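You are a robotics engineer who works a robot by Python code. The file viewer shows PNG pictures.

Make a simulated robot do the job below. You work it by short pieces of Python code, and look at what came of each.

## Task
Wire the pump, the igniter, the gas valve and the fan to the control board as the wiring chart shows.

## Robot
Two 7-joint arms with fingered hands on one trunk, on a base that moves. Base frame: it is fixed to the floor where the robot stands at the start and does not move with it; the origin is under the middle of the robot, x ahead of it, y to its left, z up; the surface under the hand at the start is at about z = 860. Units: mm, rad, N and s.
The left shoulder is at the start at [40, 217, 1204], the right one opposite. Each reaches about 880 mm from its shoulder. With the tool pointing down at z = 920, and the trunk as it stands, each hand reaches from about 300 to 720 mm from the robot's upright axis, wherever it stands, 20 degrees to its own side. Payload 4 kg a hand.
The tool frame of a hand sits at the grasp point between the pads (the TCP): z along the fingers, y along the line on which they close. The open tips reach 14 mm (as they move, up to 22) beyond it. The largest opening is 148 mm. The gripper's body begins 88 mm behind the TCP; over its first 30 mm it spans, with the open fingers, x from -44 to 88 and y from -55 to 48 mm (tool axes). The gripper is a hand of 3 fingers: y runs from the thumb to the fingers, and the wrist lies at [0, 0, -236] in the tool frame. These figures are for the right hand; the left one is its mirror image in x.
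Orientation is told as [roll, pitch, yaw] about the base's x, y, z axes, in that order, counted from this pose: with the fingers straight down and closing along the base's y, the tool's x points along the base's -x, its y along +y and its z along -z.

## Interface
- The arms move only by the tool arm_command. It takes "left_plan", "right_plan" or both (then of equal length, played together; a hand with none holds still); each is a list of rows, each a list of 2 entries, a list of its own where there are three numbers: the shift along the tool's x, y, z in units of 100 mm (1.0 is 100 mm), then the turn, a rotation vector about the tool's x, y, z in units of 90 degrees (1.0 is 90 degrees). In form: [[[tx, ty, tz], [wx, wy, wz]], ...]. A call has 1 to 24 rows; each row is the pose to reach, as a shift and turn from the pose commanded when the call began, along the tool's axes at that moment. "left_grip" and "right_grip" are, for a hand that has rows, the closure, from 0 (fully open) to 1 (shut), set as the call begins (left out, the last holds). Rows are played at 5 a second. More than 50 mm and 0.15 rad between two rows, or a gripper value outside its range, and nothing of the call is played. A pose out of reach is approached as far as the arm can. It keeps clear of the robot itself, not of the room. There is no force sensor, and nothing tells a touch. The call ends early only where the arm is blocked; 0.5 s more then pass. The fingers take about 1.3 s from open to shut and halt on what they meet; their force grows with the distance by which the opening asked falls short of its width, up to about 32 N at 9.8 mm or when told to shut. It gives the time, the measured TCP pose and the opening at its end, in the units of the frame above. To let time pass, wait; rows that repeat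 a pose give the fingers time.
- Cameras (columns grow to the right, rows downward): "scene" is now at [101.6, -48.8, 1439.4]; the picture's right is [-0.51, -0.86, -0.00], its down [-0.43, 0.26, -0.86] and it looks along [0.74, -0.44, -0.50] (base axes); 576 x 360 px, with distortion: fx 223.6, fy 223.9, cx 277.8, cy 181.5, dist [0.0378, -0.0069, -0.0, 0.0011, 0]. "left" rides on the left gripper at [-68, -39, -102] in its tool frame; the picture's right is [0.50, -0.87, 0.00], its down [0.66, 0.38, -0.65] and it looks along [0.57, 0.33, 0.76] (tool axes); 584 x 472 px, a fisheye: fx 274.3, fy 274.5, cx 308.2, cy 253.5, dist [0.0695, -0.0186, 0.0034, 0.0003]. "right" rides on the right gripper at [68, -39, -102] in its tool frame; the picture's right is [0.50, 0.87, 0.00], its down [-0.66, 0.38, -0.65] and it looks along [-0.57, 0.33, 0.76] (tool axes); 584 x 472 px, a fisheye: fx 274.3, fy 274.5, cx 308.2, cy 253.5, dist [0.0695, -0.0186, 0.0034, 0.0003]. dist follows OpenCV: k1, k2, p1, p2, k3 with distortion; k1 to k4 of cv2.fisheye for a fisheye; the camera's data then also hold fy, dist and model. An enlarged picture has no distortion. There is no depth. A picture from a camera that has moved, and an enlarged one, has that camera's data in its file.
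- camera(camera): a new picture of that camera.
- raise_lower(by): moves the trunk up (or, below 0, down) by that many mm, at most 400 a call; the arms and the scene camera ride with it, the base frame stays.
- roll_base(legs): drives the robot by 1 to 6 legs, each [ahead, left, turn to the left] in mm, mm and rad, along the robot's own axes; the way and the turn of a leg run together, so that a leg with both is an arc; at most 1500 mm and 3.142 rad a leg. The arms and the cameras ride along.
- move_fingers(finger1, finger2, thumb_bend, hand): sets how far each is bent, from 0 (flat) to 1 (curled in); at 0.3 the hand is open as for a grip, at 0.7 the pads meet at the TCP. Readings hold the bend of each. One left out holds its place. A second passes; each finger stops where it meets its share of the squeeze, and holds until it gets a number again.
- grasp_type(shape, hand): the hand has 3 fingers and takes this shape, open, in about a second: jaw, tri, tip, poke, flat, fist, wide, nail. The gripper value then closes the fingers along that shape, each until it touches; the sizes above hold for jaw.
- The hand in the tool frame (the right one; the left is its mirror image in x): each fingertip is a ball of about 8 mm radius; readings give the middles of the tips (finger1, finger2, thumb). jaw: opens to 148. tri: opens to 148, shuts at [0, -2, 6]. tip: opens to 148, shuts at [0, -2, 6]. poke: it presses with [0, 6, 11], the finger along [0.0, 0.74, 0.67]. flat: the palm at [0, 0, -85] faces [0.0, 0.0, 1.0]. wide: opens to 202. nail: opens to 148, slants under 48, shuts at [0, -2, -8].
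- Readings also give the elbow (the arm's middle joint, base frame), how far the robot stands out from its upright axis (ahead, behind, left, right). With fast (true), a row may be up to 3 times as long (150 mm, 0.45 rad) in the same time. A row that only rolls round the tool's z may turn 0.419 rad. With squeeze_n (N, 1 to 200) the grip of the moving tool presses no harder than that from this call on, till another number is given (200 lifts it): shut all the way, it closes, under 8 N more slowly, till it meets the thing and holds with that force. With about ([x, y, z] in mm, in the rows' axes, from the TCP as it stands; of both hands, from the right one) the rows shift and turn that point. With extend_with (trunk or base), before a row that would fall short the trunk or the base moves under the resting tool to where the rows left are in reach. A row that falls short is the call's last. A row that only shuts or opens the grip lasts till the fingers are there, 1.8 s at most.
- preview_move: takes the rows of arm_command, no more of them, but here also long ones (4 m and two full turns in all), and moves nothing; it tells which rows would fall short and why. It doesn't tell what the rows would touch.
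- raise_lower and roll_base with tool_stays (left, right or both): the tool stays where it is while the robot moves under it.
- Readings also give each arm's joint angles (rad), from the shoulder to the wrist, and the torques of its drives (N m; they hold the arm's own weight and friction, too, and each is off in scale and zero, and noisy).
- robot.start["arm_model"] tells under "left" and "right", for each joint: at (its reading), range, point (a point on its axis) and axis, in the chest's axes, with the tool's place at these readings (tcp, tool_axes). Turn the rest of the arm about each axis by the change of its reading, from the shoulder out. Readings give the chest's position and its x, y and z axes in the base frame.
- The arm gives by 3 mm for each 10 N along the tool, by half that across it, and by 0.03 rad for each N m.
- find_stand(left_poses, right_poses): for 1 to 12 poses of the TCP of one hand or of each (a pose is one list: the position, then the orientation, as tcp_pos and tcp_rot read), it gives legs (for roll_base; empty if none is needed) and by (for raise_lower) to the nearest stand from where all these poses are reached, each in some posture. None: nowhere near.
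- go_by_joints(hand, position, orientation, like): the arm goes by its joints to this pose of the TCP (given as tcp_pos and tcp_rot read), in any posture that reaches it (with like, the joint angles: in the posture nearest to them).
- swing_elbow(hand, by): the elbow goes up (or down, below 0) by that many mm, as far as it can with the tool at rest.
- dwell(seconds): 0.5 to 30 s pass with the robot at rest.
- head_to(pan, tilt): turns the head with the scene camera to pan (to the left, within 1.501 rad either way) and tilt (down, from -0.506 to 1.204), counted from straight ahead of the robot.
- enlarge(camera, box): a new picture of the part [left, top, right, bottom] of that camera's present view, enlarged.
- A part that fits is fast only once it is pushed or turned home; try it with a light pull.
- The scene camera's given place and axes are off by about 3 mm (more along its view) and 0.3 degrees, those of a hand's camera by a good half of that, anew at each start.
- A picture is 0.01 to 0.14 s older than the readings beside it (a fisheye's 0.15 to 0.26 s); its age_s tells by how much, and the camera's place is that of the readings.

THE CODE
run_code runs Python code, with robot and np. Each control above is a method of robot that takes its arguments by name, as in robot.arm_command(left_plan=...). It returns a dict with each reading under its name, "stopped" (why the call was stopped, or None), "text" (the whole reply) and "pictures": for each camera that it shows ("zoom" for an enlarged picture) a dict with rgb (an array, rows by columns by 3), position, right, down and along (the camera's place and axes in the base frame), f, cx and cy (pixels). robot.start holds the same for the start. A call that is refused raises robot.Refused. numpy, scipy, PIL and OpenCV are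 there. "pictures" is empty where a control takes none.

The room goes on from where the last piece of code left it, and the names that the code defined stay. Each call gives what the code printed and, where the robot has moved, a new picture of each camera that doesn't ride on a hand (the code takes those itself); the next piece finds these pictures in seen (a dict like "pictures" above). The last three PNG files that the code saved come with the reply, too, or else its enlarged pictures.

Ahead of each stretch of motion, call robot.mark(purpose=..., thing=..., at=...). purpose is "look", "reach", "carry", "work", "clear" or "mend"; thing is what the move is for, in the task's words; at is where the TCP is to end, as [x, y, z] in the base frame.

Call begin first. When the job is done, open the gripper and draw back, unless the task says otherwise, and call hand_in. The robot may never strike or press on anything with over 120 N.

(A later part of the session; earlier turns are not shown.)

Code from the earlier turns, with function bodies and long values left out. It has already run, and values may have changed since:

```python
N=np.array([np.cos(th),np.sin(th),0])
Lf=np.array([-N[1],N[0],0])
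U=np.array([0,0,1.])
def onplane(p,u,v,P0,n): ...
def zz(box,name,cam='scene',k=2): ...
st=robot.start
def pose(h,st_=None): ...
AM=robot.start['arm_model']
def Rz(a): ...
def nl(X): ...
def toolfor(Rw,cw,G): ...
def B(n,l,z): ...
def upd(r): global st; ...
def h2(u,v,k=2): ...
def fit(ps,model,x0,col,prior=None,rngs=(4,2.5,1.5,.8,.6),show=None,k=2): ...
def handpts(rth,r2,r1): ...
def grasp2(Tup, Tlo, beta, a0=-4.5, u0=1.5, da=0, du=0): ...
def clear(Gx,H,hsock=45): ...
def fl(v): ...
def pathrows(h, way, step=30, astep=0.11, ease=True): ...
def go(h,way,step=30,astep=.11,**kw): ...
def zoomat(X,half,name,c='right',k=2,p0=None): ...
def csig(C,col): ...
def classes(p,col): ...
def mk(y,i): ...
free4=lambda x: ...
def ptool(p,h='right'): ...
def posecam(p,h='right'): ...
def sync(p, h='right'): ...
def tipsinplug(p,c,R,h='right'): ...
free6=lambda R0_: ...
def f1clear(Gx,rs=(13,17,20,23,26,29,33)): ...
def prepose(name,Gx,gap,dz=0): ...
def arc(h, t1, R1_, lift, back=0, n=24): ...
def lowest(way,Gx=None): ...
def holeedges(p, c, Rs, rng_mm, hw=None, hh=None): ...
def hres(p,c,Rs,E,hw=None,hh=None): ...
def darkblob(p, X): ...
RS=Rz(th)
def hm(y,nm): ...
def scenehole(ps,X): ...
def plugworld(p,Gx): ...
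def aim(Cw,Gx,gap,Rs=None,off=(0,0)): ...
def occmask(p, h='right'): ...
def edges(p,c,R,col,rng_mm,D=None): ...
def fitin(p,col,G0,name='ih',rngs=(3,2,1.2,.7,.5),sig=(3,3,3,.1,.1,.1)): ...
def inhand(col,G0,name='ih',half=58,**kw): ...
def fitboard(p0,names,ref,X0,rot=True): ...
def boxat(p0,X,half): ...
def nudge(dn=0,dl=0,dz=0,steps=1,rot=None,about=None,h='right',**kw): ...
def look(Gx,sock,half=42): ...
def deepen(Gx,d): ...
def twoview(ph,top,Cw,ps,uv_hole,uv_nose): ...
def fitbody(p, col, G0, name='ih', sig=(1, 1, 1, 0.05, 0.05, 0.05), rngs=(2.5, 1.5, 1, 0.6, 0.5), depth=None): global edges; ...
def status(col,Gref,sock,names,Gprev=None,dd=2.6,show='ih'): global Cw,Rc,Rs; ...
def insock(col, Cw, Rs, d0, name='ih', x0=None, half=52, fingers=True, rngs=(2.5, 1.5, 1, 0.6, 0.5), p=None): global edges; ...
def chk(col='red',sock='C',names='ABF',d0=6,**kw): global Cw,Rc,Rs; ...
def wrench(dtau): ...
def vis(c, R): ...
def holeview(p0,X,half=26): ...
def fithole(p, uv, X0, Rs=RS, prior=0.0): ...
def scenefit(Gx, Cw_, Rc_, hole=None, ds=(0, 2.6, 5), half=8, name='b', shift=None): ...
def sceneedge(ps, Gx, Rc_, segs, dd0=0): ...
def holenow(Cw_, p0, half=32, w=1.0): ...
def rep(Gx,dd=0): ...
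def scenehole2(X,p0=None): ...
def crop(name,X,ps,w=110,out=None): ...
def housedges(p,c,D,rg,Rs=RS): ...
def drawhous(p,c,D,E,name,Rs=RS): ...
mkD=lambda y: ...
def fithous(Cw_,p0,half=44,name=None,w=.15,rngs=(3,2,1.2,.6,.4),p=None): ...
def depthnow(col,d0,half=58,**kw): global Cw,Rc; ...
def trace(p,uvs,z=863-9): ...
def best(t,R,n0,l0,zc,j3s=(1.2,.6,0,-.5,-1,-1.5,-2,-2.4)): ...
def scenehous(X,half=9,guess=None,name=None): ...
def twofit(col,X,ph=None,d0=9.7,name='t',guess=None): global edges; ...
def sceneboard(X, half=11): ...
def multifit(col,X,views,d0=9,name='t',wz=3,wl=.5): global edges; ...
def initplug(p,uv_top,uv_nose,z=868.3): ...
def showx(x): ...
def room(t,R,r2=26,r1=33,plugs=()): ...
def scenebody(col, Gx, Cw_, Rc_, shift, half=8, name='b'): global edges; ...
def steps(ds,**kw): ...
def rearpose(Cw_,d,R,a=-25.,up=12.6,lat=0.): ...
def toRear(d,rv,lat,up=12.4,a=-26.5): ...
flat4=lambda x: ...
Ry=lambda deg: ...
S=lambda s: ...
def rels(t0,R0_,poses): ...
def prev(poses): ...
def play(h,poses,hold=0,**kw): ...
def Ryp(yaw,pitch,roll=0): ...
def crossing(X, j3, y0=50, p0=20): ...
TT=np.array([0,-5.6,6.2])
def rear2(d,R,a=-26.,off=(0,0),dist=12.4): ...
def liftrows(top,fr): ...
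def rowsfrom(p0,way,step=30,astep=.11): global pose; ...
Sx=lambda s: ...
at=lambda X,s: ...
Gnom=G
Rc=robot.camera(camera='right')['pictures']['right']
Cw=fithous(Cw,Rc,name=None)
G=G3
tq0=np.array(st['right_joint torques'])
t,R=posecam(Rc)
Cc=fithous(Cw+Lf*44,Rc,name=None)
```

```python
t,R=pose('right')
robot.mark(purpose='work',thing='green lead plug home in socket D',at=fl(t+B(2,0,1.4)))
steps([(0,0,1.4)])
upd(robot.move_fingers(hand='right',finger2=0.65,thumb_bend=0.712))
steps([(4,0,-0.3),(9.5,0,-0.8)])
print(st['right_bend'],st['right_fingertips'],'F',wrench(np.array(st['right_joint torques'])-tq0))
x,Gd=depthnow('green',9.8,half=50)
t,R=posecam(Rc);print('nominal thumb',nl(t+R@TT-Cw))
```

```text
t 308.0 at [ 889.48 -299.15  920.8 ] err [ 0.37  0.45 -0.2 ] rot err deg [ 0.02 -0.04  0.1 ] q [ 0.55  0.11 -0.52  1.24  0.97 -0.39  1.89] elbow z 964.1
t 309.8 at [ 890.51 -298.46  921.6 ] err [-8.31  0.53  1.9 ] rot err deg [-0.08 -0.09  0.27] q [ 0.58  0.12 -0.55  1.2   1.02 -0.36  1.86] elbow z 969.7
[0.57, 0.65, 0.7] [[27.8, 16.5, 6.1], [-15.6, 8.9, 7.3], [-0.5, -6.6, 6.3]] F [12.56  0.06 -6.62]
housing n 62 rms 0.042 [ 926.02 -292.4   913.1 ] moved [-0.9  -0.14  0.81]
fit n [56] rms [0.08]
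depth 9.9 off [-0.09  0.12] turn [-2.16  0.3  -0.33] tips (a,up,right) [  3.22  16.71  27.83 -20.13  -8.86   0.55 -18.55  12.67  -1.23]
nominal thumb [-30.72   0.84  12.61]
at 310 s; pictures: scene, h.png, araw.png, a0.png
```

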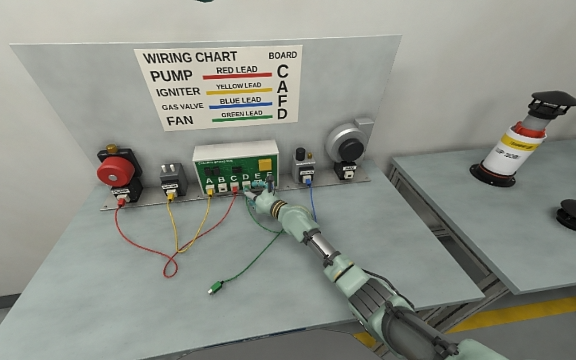

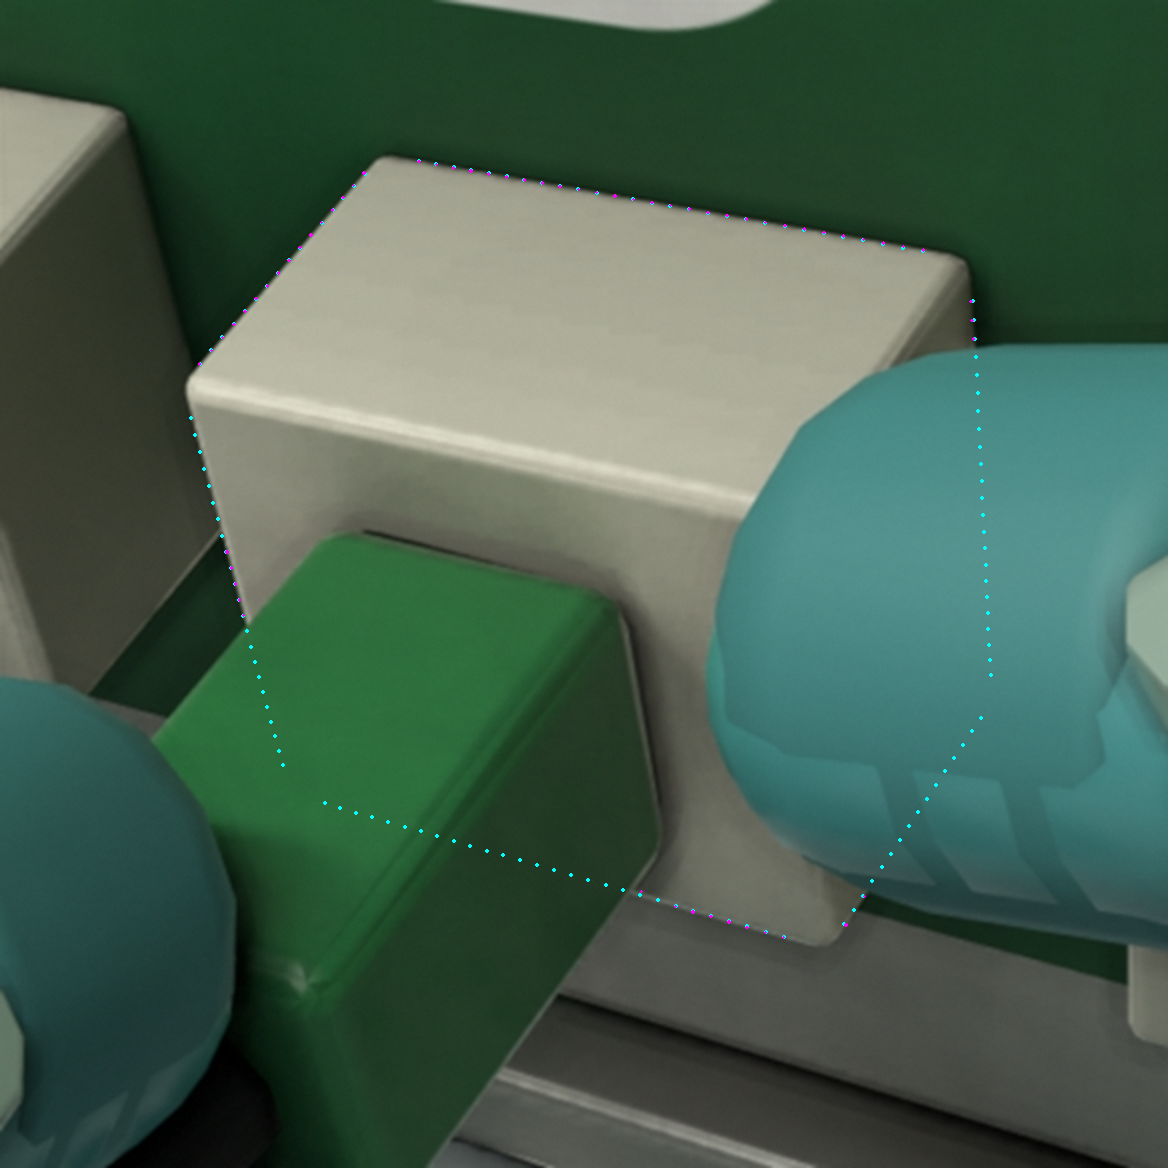

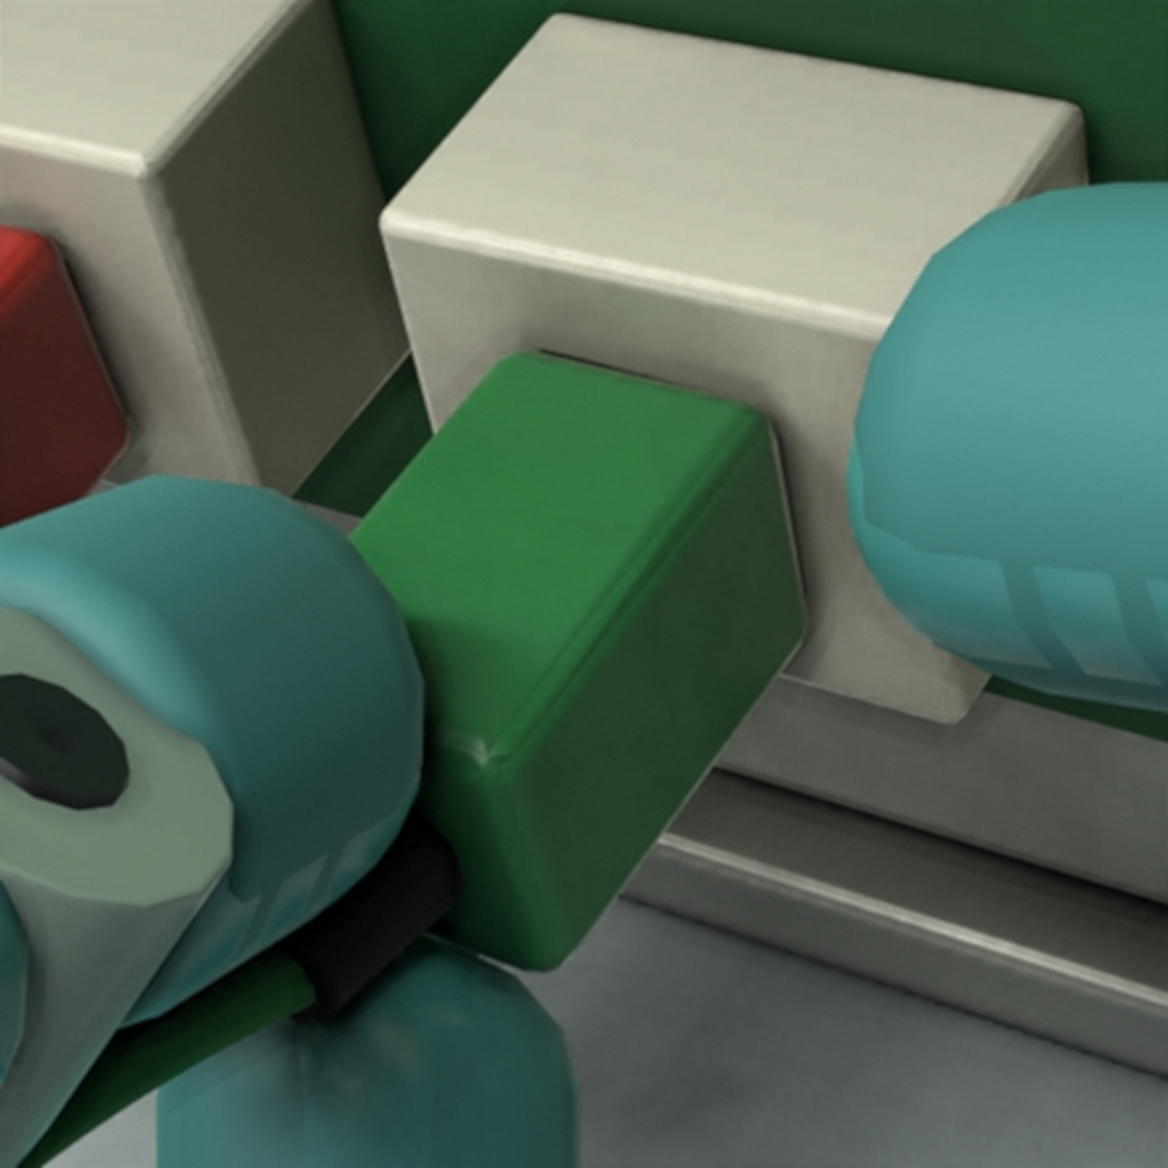

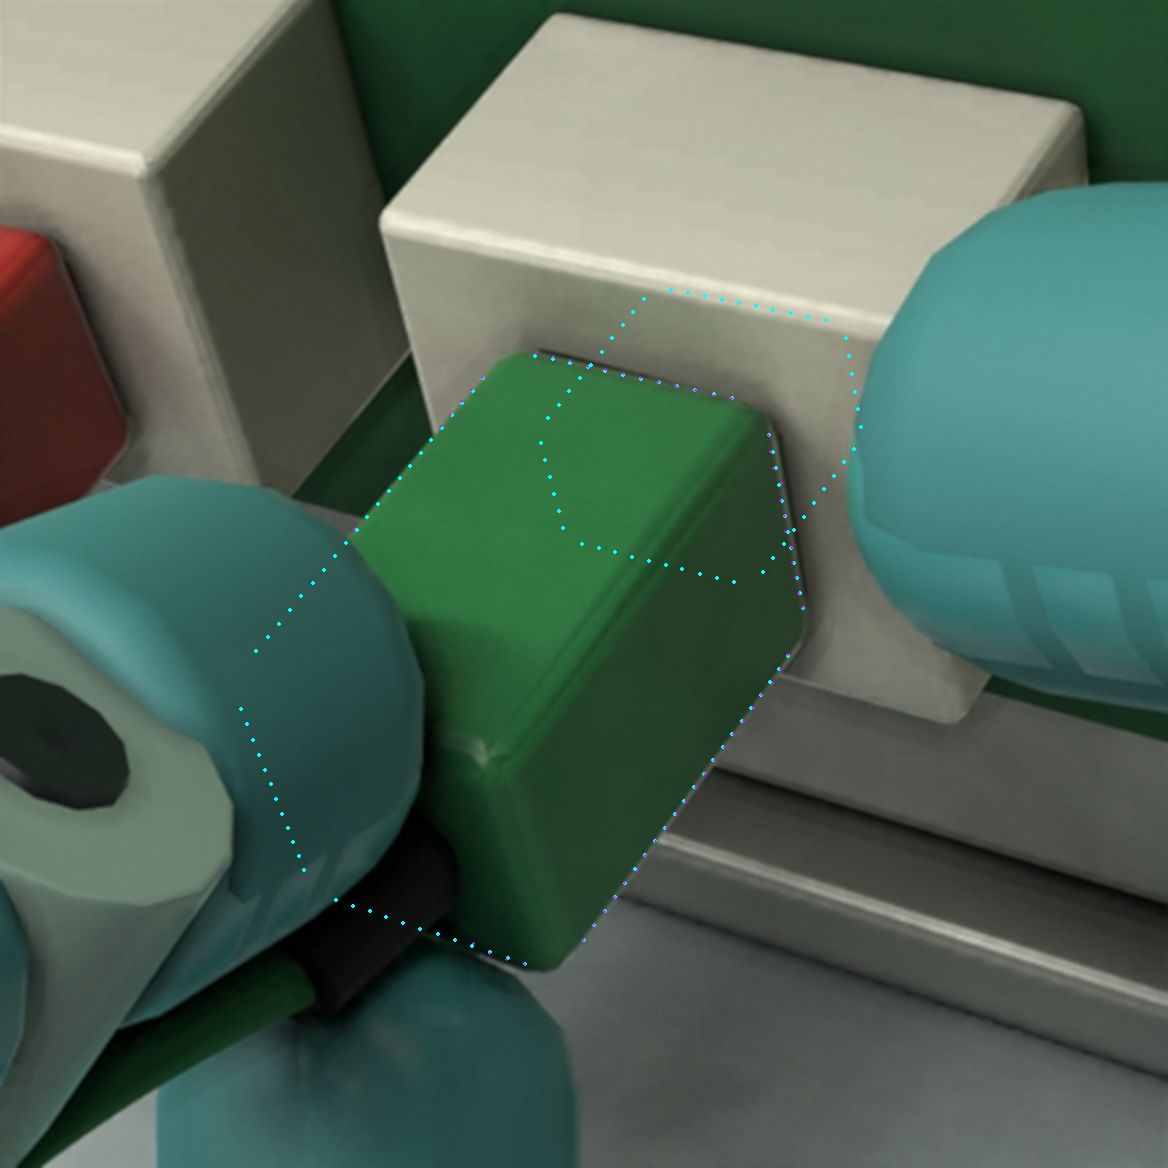

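```python
t,R=pose('right')
robot.mark(purpose='clear',thing='green lead in socket D',at=fl(t+B(-45,-42,42)))
steps([(-3.5,0,0.5),(-7,0,0.9)])
print('F',wrench(np.array(st['right_joint torques'])-tq0))
x,Gd=depthnow('green',9.8,half=50)
t,R=posecam(Rc);print('nominal thumb',nl(t+R@TT-Cw))
```

```text
t 310.9 at [ 891.53 -299.27  921.  ] err [ 8.03 -0.8  -1.5 ] rot err deg [-0.09  0.04 -0.2 ] q [ 0.56  0.11 -0.53  1.23  0.98 -0.39  1.88] elbow z 963.4
F [-1.64  0.18 -3.64]
housing n 62 rms 0.046 [ 926.27 -293.48  911.4 ] moved [ 0.25 -1.08 -1.7 ]
fit n [58] rms [0.07]
depth 10.0 off [-0.21  0.21] turn [-2.7  -0.03  0.61] tips (a,up,right) [  1.83  16.13  28.17 -23.65  -7.21   0.89 -20.88  13.13  -0.64]
nominal thumb [-31.52   0.46  12.26]
at 311 s; pictures: scene, h.png, araw.png, a0.png
```

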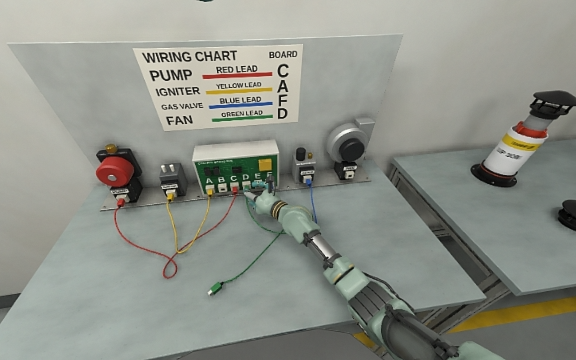

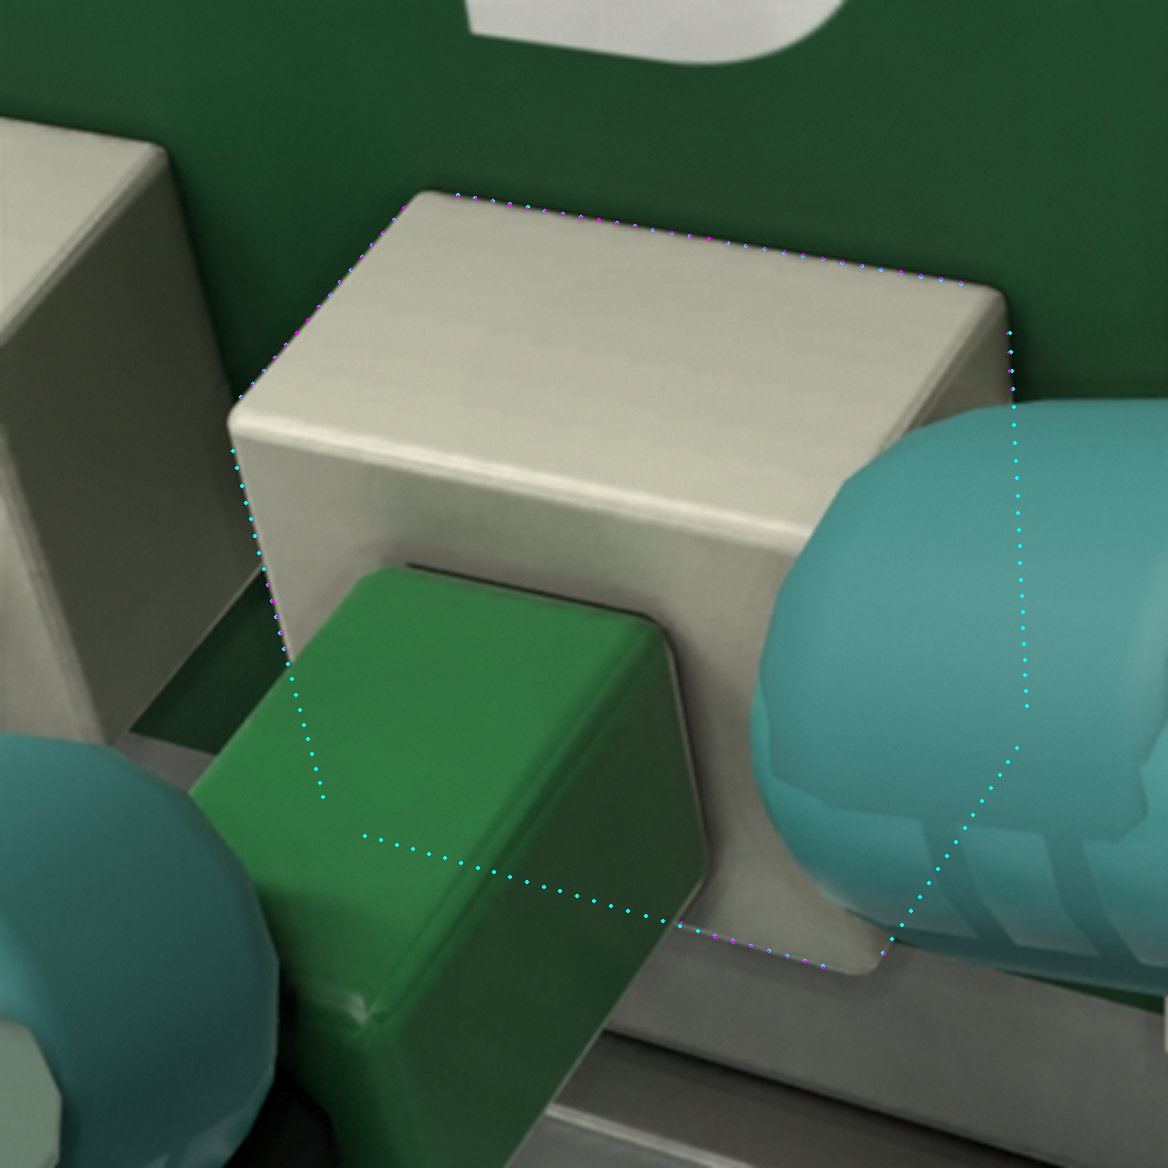

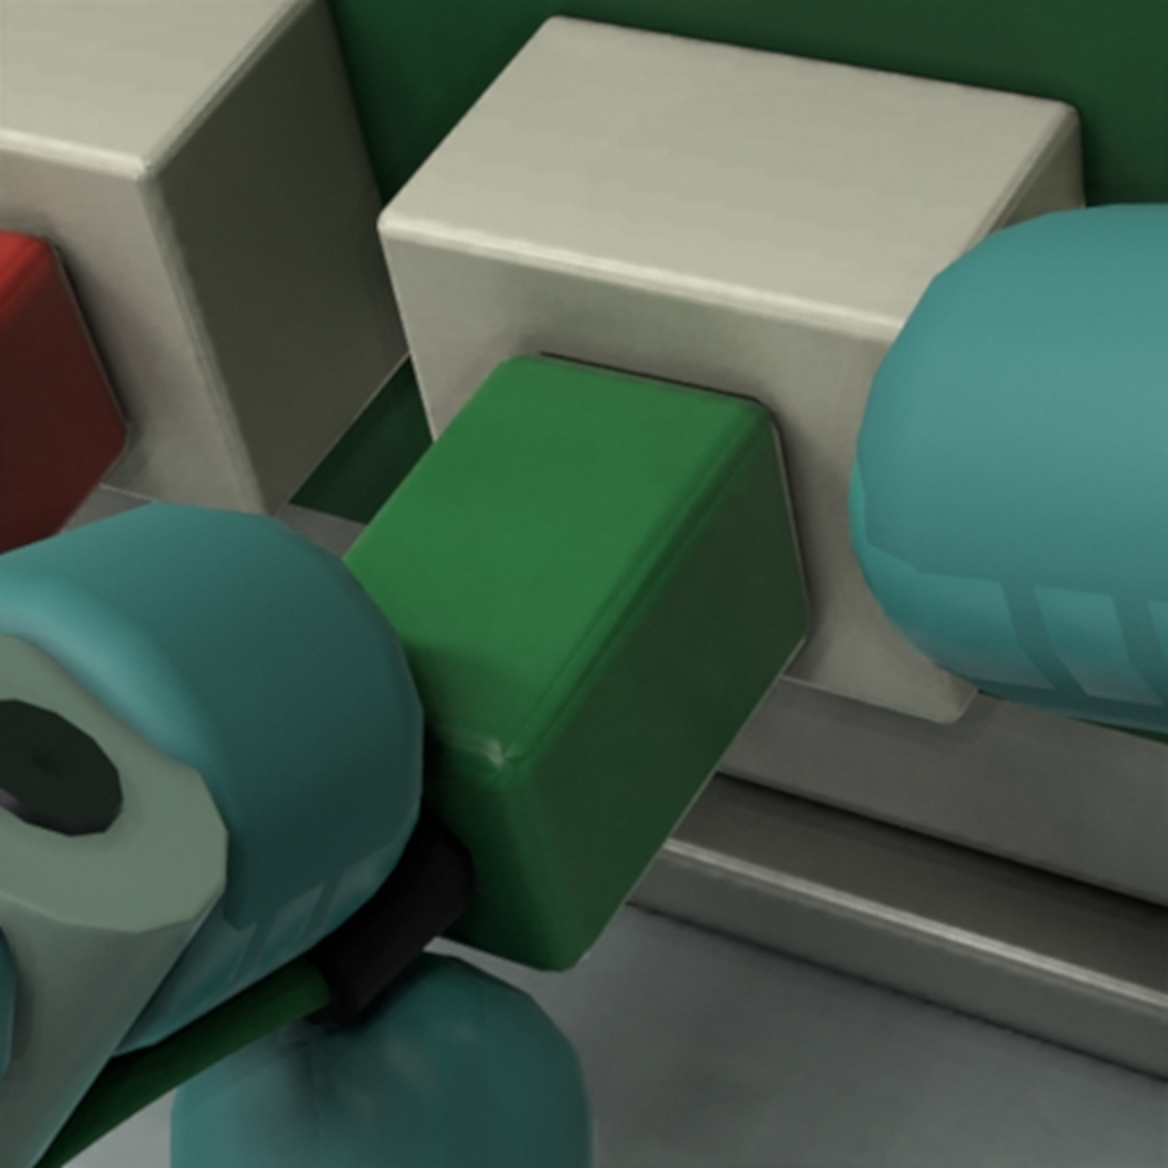

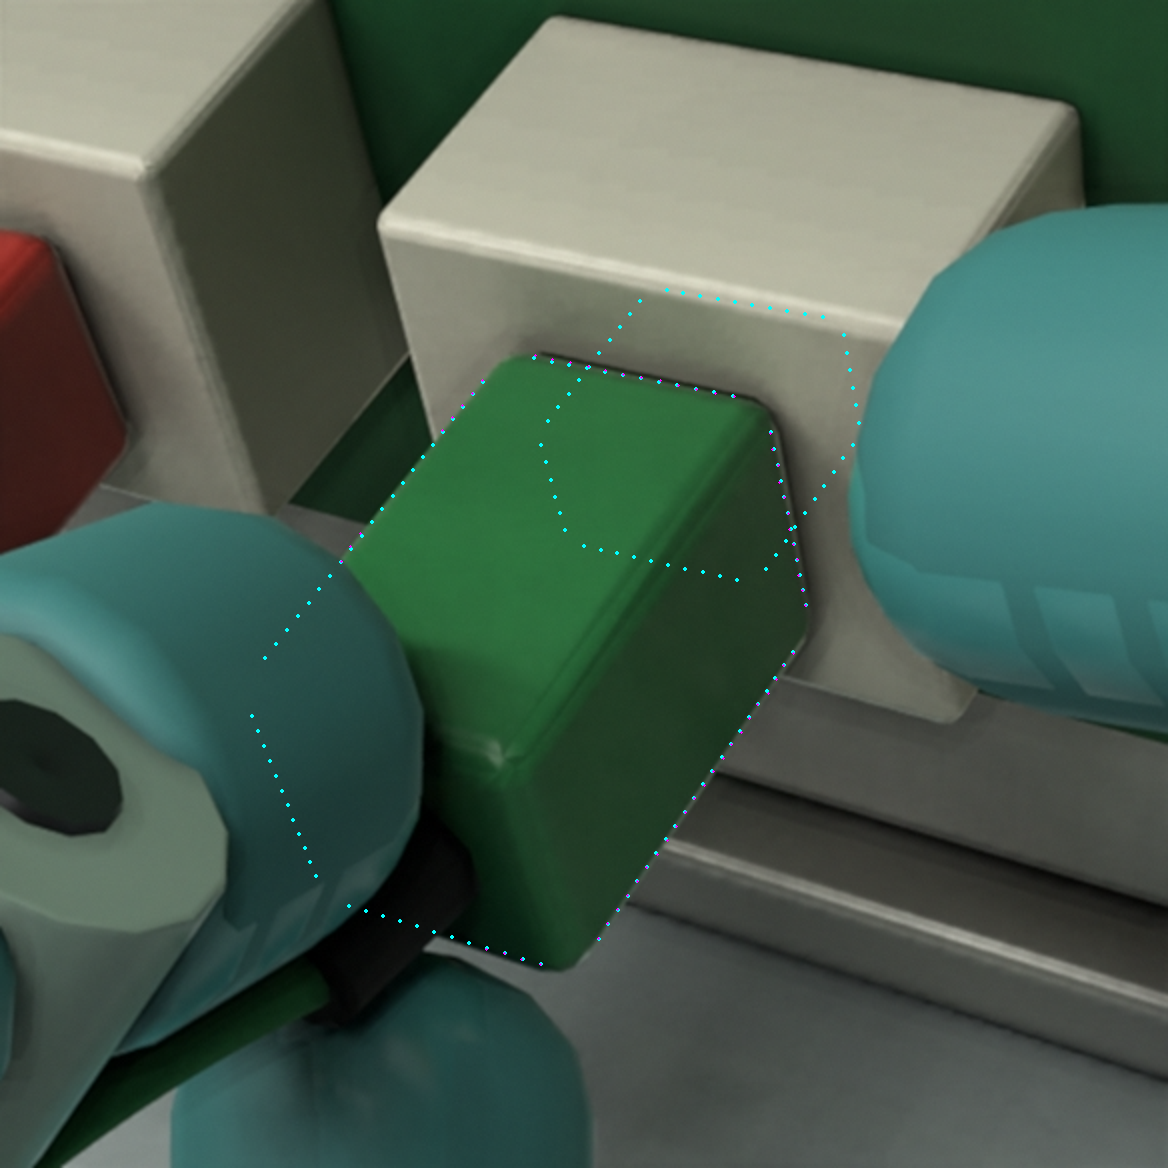

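```python
upd(robot.move_fingers(hand='right',finger2=0.57,thumb_bend=0.688))
x,Gd=depthnow('green',9.9,half=50)
t,R=posecam(Rc);print('tips now',[nl(t+R@np.array(x_)-Cw) for x_ in st['right_fingertips']])
CwD=Cw.copy()
```

```text
housing n 62 rms 0.038 [ 926.37 -291.89  913.05] moved [0.1  1.59 1.65]
fit n [60] rms [0.07]
depth 9.7 off [-0.34  0.44] turn [-2.3   0.57  1.1 ] tips (a,up,right) [  1.96  15.85  28.63 -25.24 -24.34  -0.3  -20.46  15.55  -4.34]
tips now [array([-10.28, -28.52,  17.54]), array([-38.42,  -1.75, -23.49]), array([-33.34,   3.99,  16.15])]
at 312 s; pictures: scene, h.png, araw.png, a0.png
```

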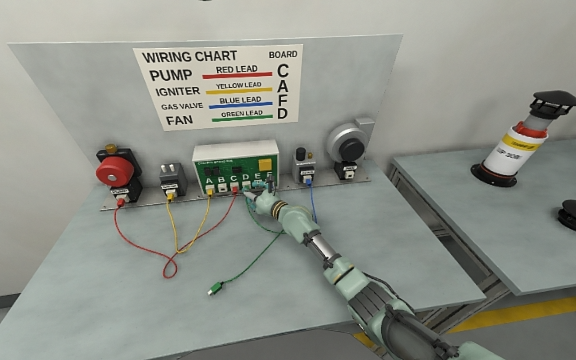

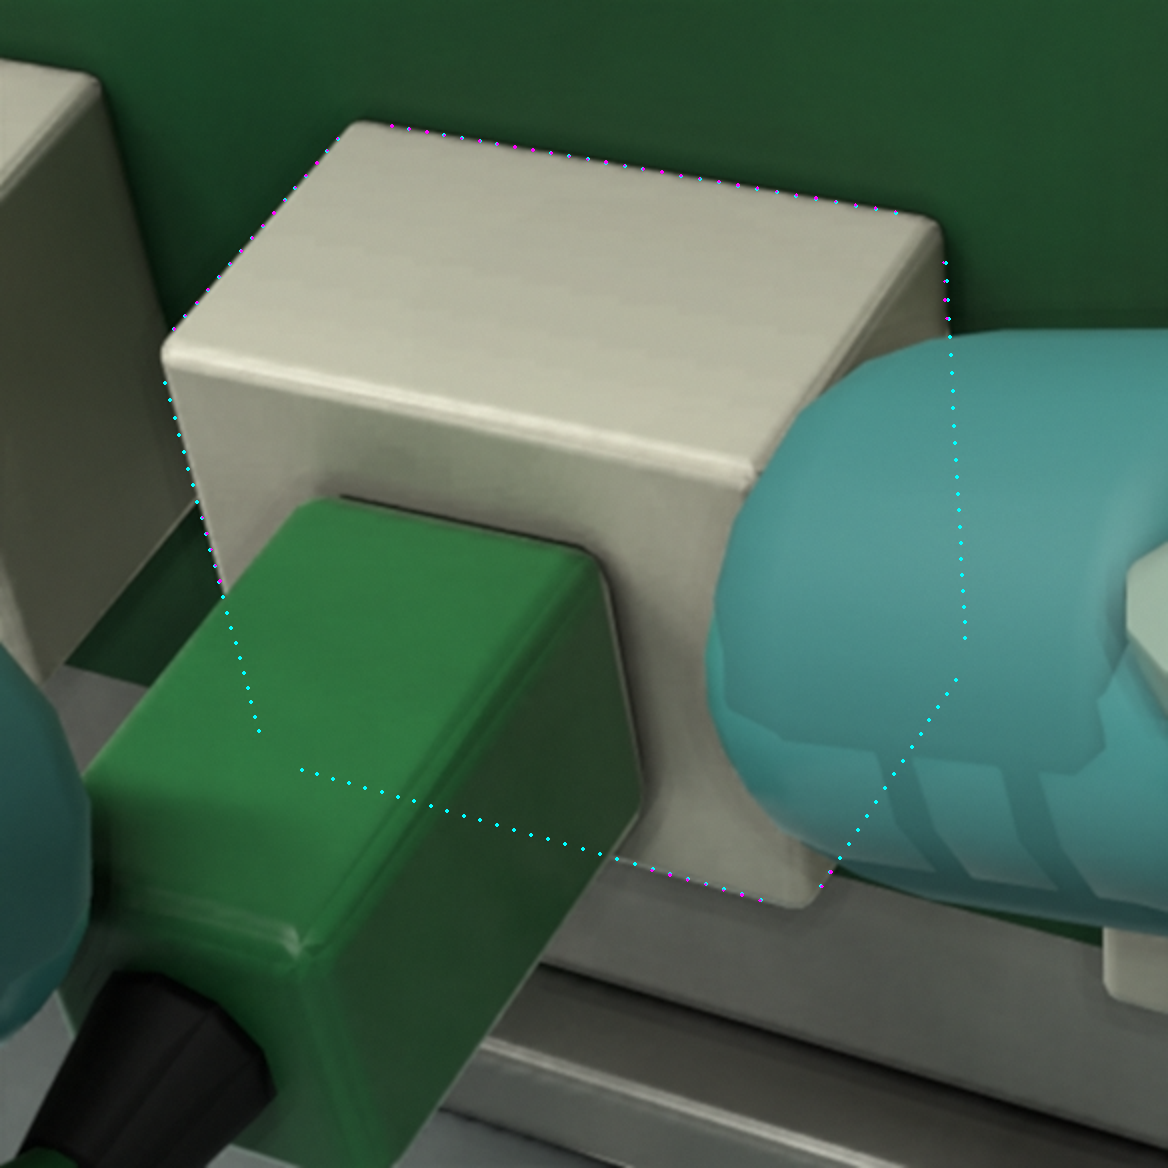

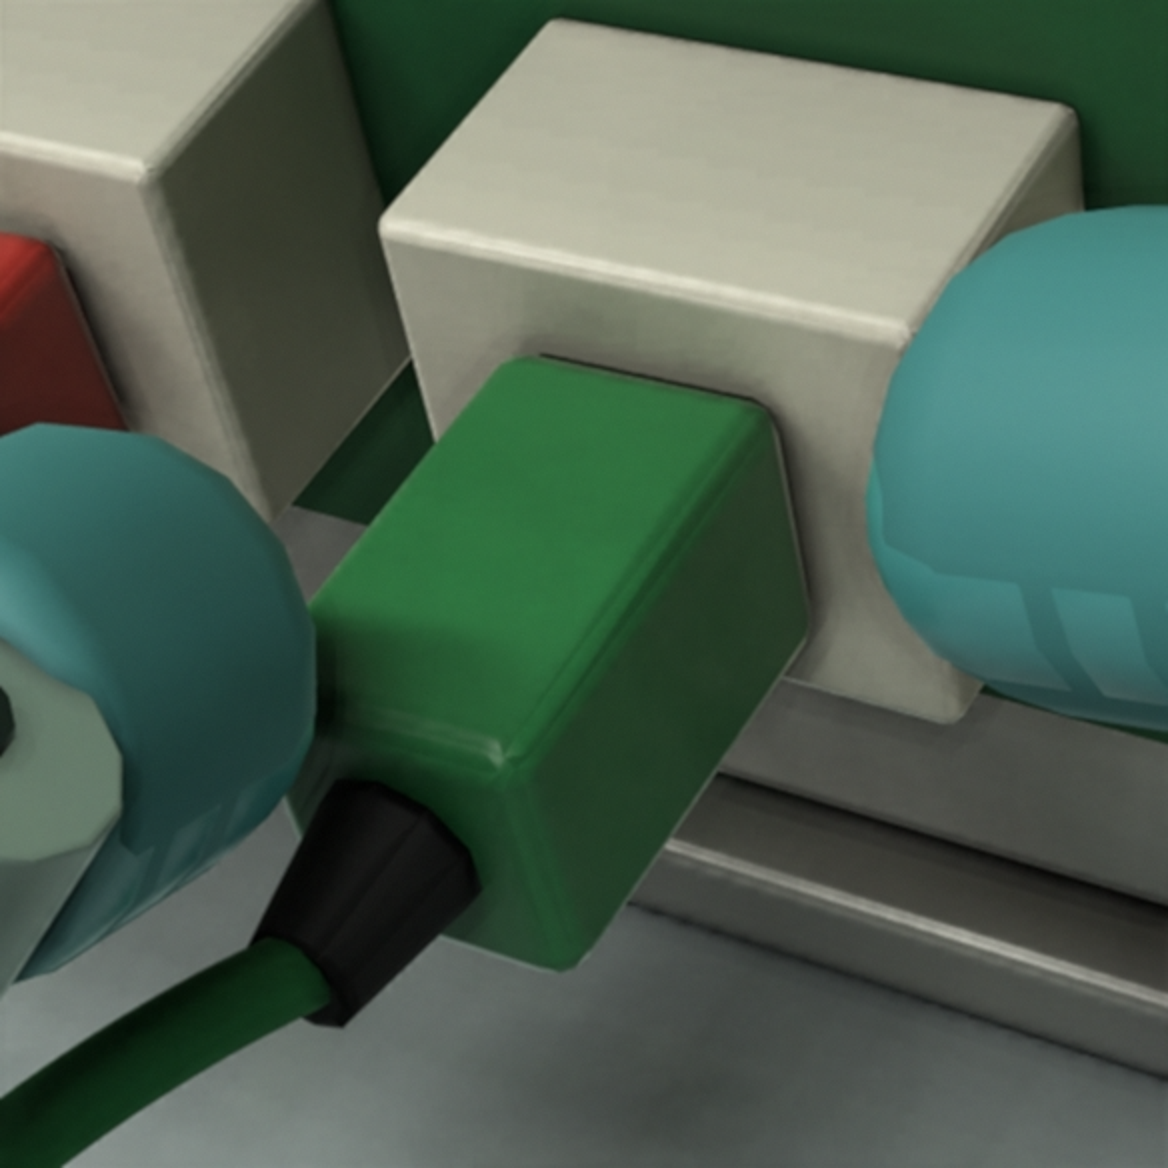

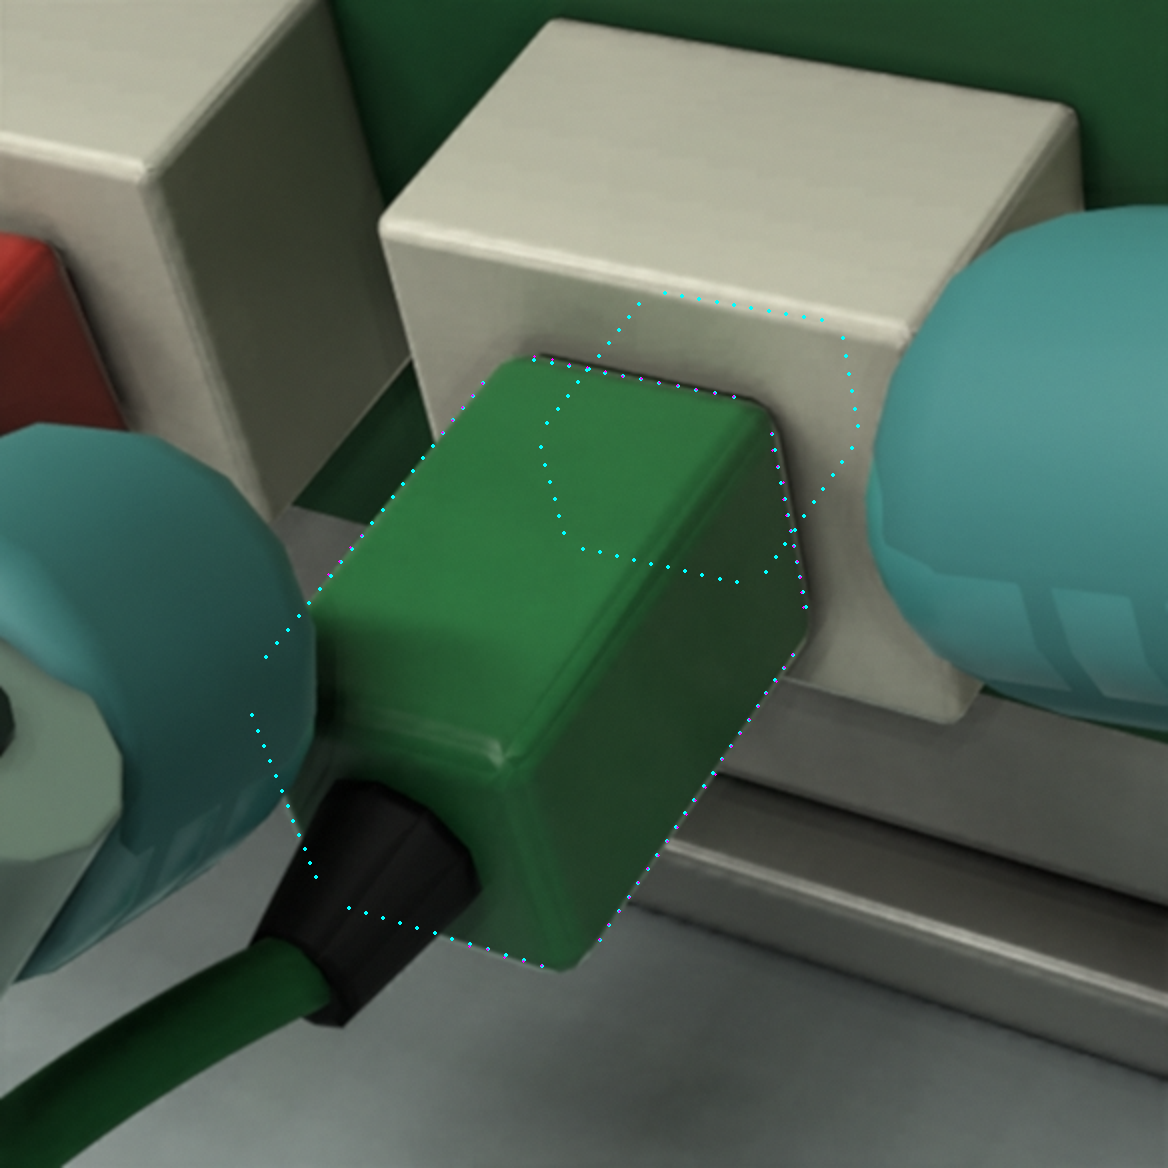

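```python
ps=zoomat(B(595,-195,860),22,'s','scene')
x0=initplug(ps,(545,410),(445,490),z=867.3)
xg=fit([ps],free4,x0,'green',prior=lambda y:[(y[2]-867.3)*5],show='f');showx(xg)
xf=fit([ps],flat4,x0,'green',prior=lambda y:[(y[2]-867.3)*5]);showx(xf)
p0=robot.camera(camera='scene')['pictures']['scene']
pz=zz([190,120,400,300],'w','scene',k=2)
pf=zoomat(B(927,-701,905),16,'fan','scene',p0=p0)
print({k:v for k,v in st.items() if not k.startswith(('right','left')) and k not in('text','pictures')})
```

```text
fit n [92] rms [0.16]
[ 581.55 -192.25  867.3 ] yaw 125.4
fit n [88] rms [0.36]
[ 581.59 -192.32  867.3 ] yaw 125.4
{'stopped': None, 'time_s': 311.8, 'trunk travel left (down, up)': [-431.0, 75.0], 'robot x, y, heading': [78.5, -344.4, -0.341], 'stands out': [737.0, 276.0, 276.0, 316.0], 'chest position': [82.0, -347.2, 1259.6], 'chest axes': [[0.9412, -0.3379, -0.0038], [0.3379, 0.9412, 0.0005], [0.0034, -0.0018, 1.0]], 'head pan, tilt': [-0.152, 0.721]}
at 312 s; pictures: f0.png, w.png, fan.png
```

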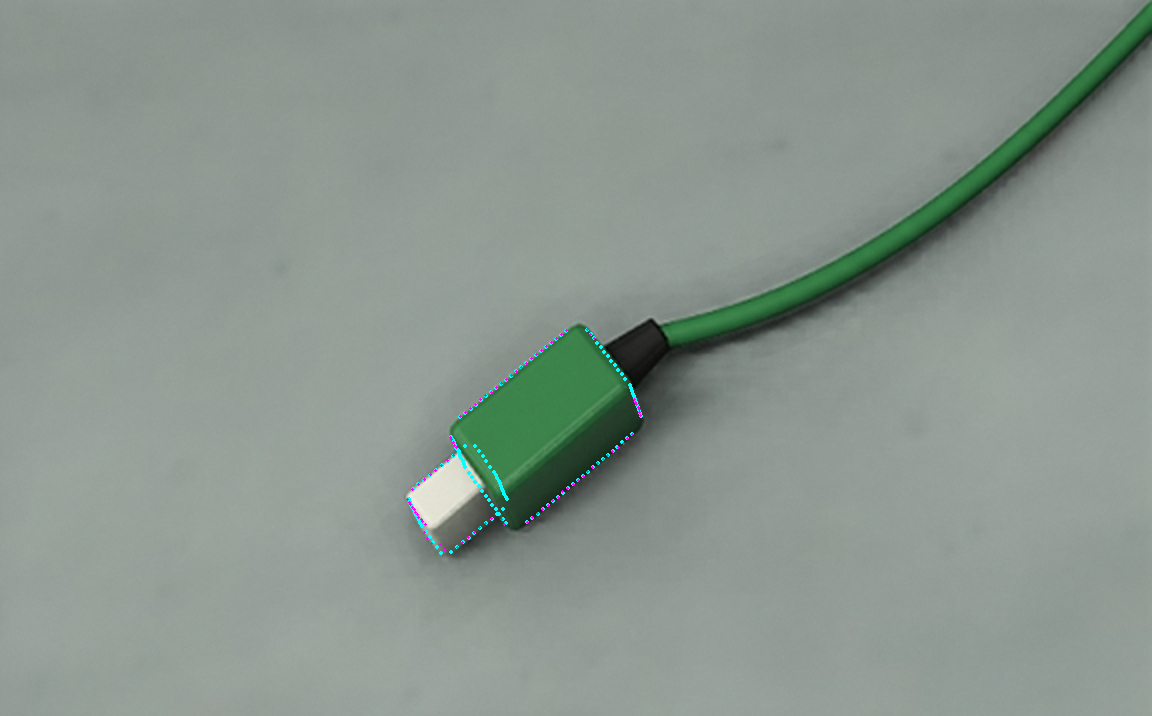

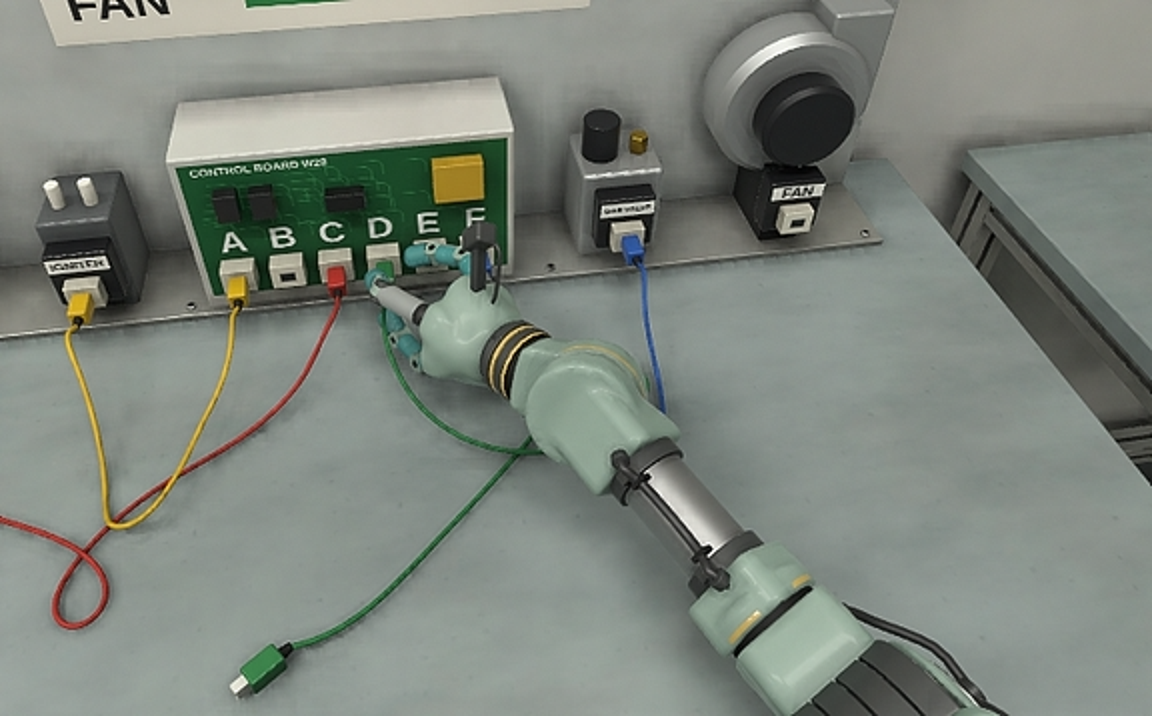

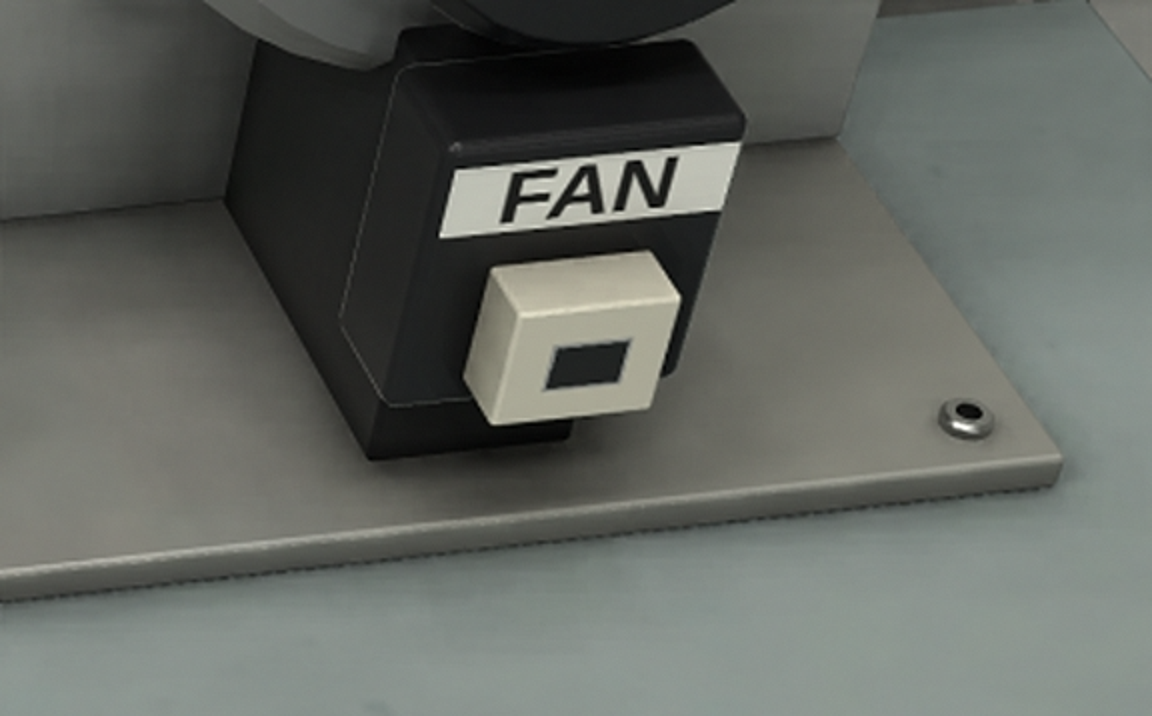

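```python
Xf=onplane(pf,*h2(586,365),B(928,0,0),N);print('fan hole (scene)',nl(Xf))
CwF=B(927,nl(Xf)[1],912)
cw=xg[:3]+B(9.5,0.5,0);cw[2]=868;yaw1=xg[3]
Rw=Rz(yaw1-np.radians(3));tp,Rp=toolfor(Rw,cw+Rw[:,1]*1.2,Gnom);tv=tp+U*42-Rw[:,0]*50
ta,Ra=aim(CwF,G,25);tb,_=aim(CwF,G,-10)
for n0,l0 in [(189,-298),(210,-420),(210,-480),(210,-540),(200,-600)]:
    for zc in(1260,1200):
        print(n0,l0,zc)
        for nm,(t_,R_) in(('pick',(tp,Rp)),('fan',(tb,Ra))):
            o=best(t_,R_,n0,l0,zc)
            print('   ',nm,[(k,v[0].round(2).tolist(),round(float(v[1]),2),nl(v[2]).round().tolist()) for k,v in o.items()])
print(AM['right']['range'])
```

```text
fan hole (scene) [ 928.   -703.12  902.63]
189 -298 1260
    pick [(np.False_, [0.72, 0.27, -1.0, 1.47, 2.04, -1.5, -0.08], 0.67, [475.0, -585.0, 1003.0]), (np.True_, [1.01, 0.36, -1.5, 1.46, -1.43, 1.05, 2.25], 0.75, [526.0, -613.0, 1076.0])]
    fan []
189 -298 1200
    pick [(np.False_, [0.8, 0.3, -1.0, 1.6, 2.09, -1.52, 0.08], 0.7, [494.0, -597.0, 966.0]), (np.True_, [0.8, 0.3, -1.0, 1.6, -1.94, 1.52, 2.34], 0.66, [494.0, -597.0, 967.0])]
    fan [(np.False_, [0.96, 0.46, 0.6, 0.39, 1.61, -1.5, 1.09], 0.35, [503.0, -689.0, 1040.0]), (np.True_, [0.93, 0.56, 0.0, 0.39, -1.74, 1.33, -2.85], 0.15, [492.0, -706.0, 1041.0])]
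210 -420 1260
    pick [(np.False_, [0.99, 0.07, -1.5, 1.31, 2.11, -0.98, -0.19], 0.47, [554.0, -631.0, 1062.0]), (np.True_, [0.99, 0.07, -1.5, 1.31, -1.55, 0.98, 2.42], 0.47, [554.0, -631.0, 1062.0])]
    fan [(np.False_, [0.56, 0.4, 0.0, 0.97, 1.94, -1.01, 1.19], 0.8, [452.0, -777.0, 993.0]), (np.True_, [0.56, 0.4, 0.0, 0.97, -1.74, 1.01, -2.49], 0.51, [452.0, -777.0, 994.0])]
210 -420 1200
    pick [(np.False_, [1.1, 0.1, -1.5, 1.45, 2.11, -0.98, -0.03], 0.51, [574.0, -643.0, 1037.0]), (np.True_, [1.42, 0.04, -2.0, 1.45, -0.72, 0.57, 2.29], 0.45, [607.0, -623.0, 1135.0])]
    fan [(np.False_, [0.64, 0.68, -0.5, 1.17, 2.19, -0.65, 1.26], 0.67, [442.0, -854.0, 982.0]), (np.True_, [0.64, 0.68, -0.5, 1.17, -1.29, 0.65, -2.22], 0.78, [442.0, -854.0, 982.0])]
210 -480 1260
    pick [(np.False_, [0.99, -0.1, -1.5, 1.12, 2.12, -0.99, -0.22], 0.3, [550.0, -629.0, 1066.0]), (np.True_, [0.99, -0.1, -1.5, 1.11, -1.54, 0.99, 2.39], 0.3, [550.0, -629.0, 1066.0])]
    fan [(np.False_, [0.58, 0.54, -0.5, 1.11, 2.16, -0.57, 1.11], 0.71, [446.0, -869.0, 1008.0]), (np.True_, [0.58, 0.54, -0.5, 1.11, -1.28, 0.57, -2.33], 0.67, [446.0, -869.0, 1008.0])]
210 -480 1200
    pick [(np.False_, [1.1, -0.06, -1.5, 1.27, 2.11, -0.98, -0.05], 0.34, [571.0, -641.0, 1039.0]), (np.True_, [1.1, -0.06, -1.5, 1.27, -1.55, 0.98, 2.57], 0.34, [571.0, -641.0, 1039.0])]
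    fan [(np.False_, [0.61, 0.61, -0.5, 1.3, 1.88, -0.55, 1.47], 0.98, [445.0, -891.0, 964.0]), (np.True_, [0.61, 0.61, -0.5, 1.3, -1.54, 0.56, -1.95], 1.01, [445.0, -891.0, 964.0])]
210 -540 1260
    pick [(np.False_, [1.0, -0.3, -1.5, 0.83, 2.2, -1.01, -0.32], 0.1, [534.0, -617.0, 1080.0]), (np.True_, [1.0, -0.3, -1.5, 0.83, -1.48, 1.01, 2.27], 0.1, [534.0, -617.0, 1080.0])]
    fan [(np.False_, [0.98, 0.68, -1.5, 1.2, -2.0, -0.31, -0.57], 0.86, [500.0, -960.0, 1094.0]), (np.True_, [0.56, 0.45, -0.5, 1.2, -1.52, 0.48, -2.09], 0.85, [448.0, -900.0, 992.0])]
210 -540 1200
    pick [(np.False_, [1.1, -0.25, -1.5, 1.02, 2.17, -1.0, -0.13], 0.15, [558.0, -635.0, 1048.0]), (np.True_, [1.1, -0.25, -1.5, 1.02, -1.51, 1.0, 2.48], 0.15, [558.0, -635.0, 1048.0])]
    fan [(np.False_, [1.07, 0.76, -1.5, 1.38, -1.65, -0.19, -0.93], 1.07, [499.0, -984.0, 1067.0]), (np.True_, [0.8, 0.69, -1.0, 1.38, -1.4, 0.14, -1.62], 1.09, [472.0, -968.0, 1007.0])]
200 -600 1260
    pick []
    fan [(np.False_, [0.99, 0.57, -1.5, 1.19, -1.64, -0.27, -0.96], 0.97, [509.0, -985.0, 1085.0]), (np.True_, [0.99, 0.57, -1.5, 1.19, 1.37, 0.27, 2.04], 0.96, [509.0, -985.0, 1085.0])]
200 -600 1200
    pick [(np.False_, [1.13, -0.54, -1.5, 0.5, 2.38, -1.11, -0.37], -0.14, [508.0, -602.0, 1077.0]), (np.True_, [1.13, -0.54, -1.5, 0.49, -1.36, 1.11, 2.17], -0.14, [508.0, -602.0, 1077.0])]
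    fan [(np.False_, [1.08, 0.64, -1.5, 1.37, -1.02, -0.2, -1.57], 1.04, [512.0, -1009.0, 1057.0]), (np.True_, [1.08, 0.64, -1.5, 1.37, 2.02, 0.2, 1.47], 0.84, [512.0, -1009.0, 1057.0])]
[[-1.15192, 2.96706], [-0.40143, 2.56563], [-2.56563, 2.56563], [0.03491, 2.51327], [-2.86234, 2.86234], [-2.86234, 2.86234], [-3.00197, 3.00197]]
at 312 s; pictures: none, as the robot has not moved
```

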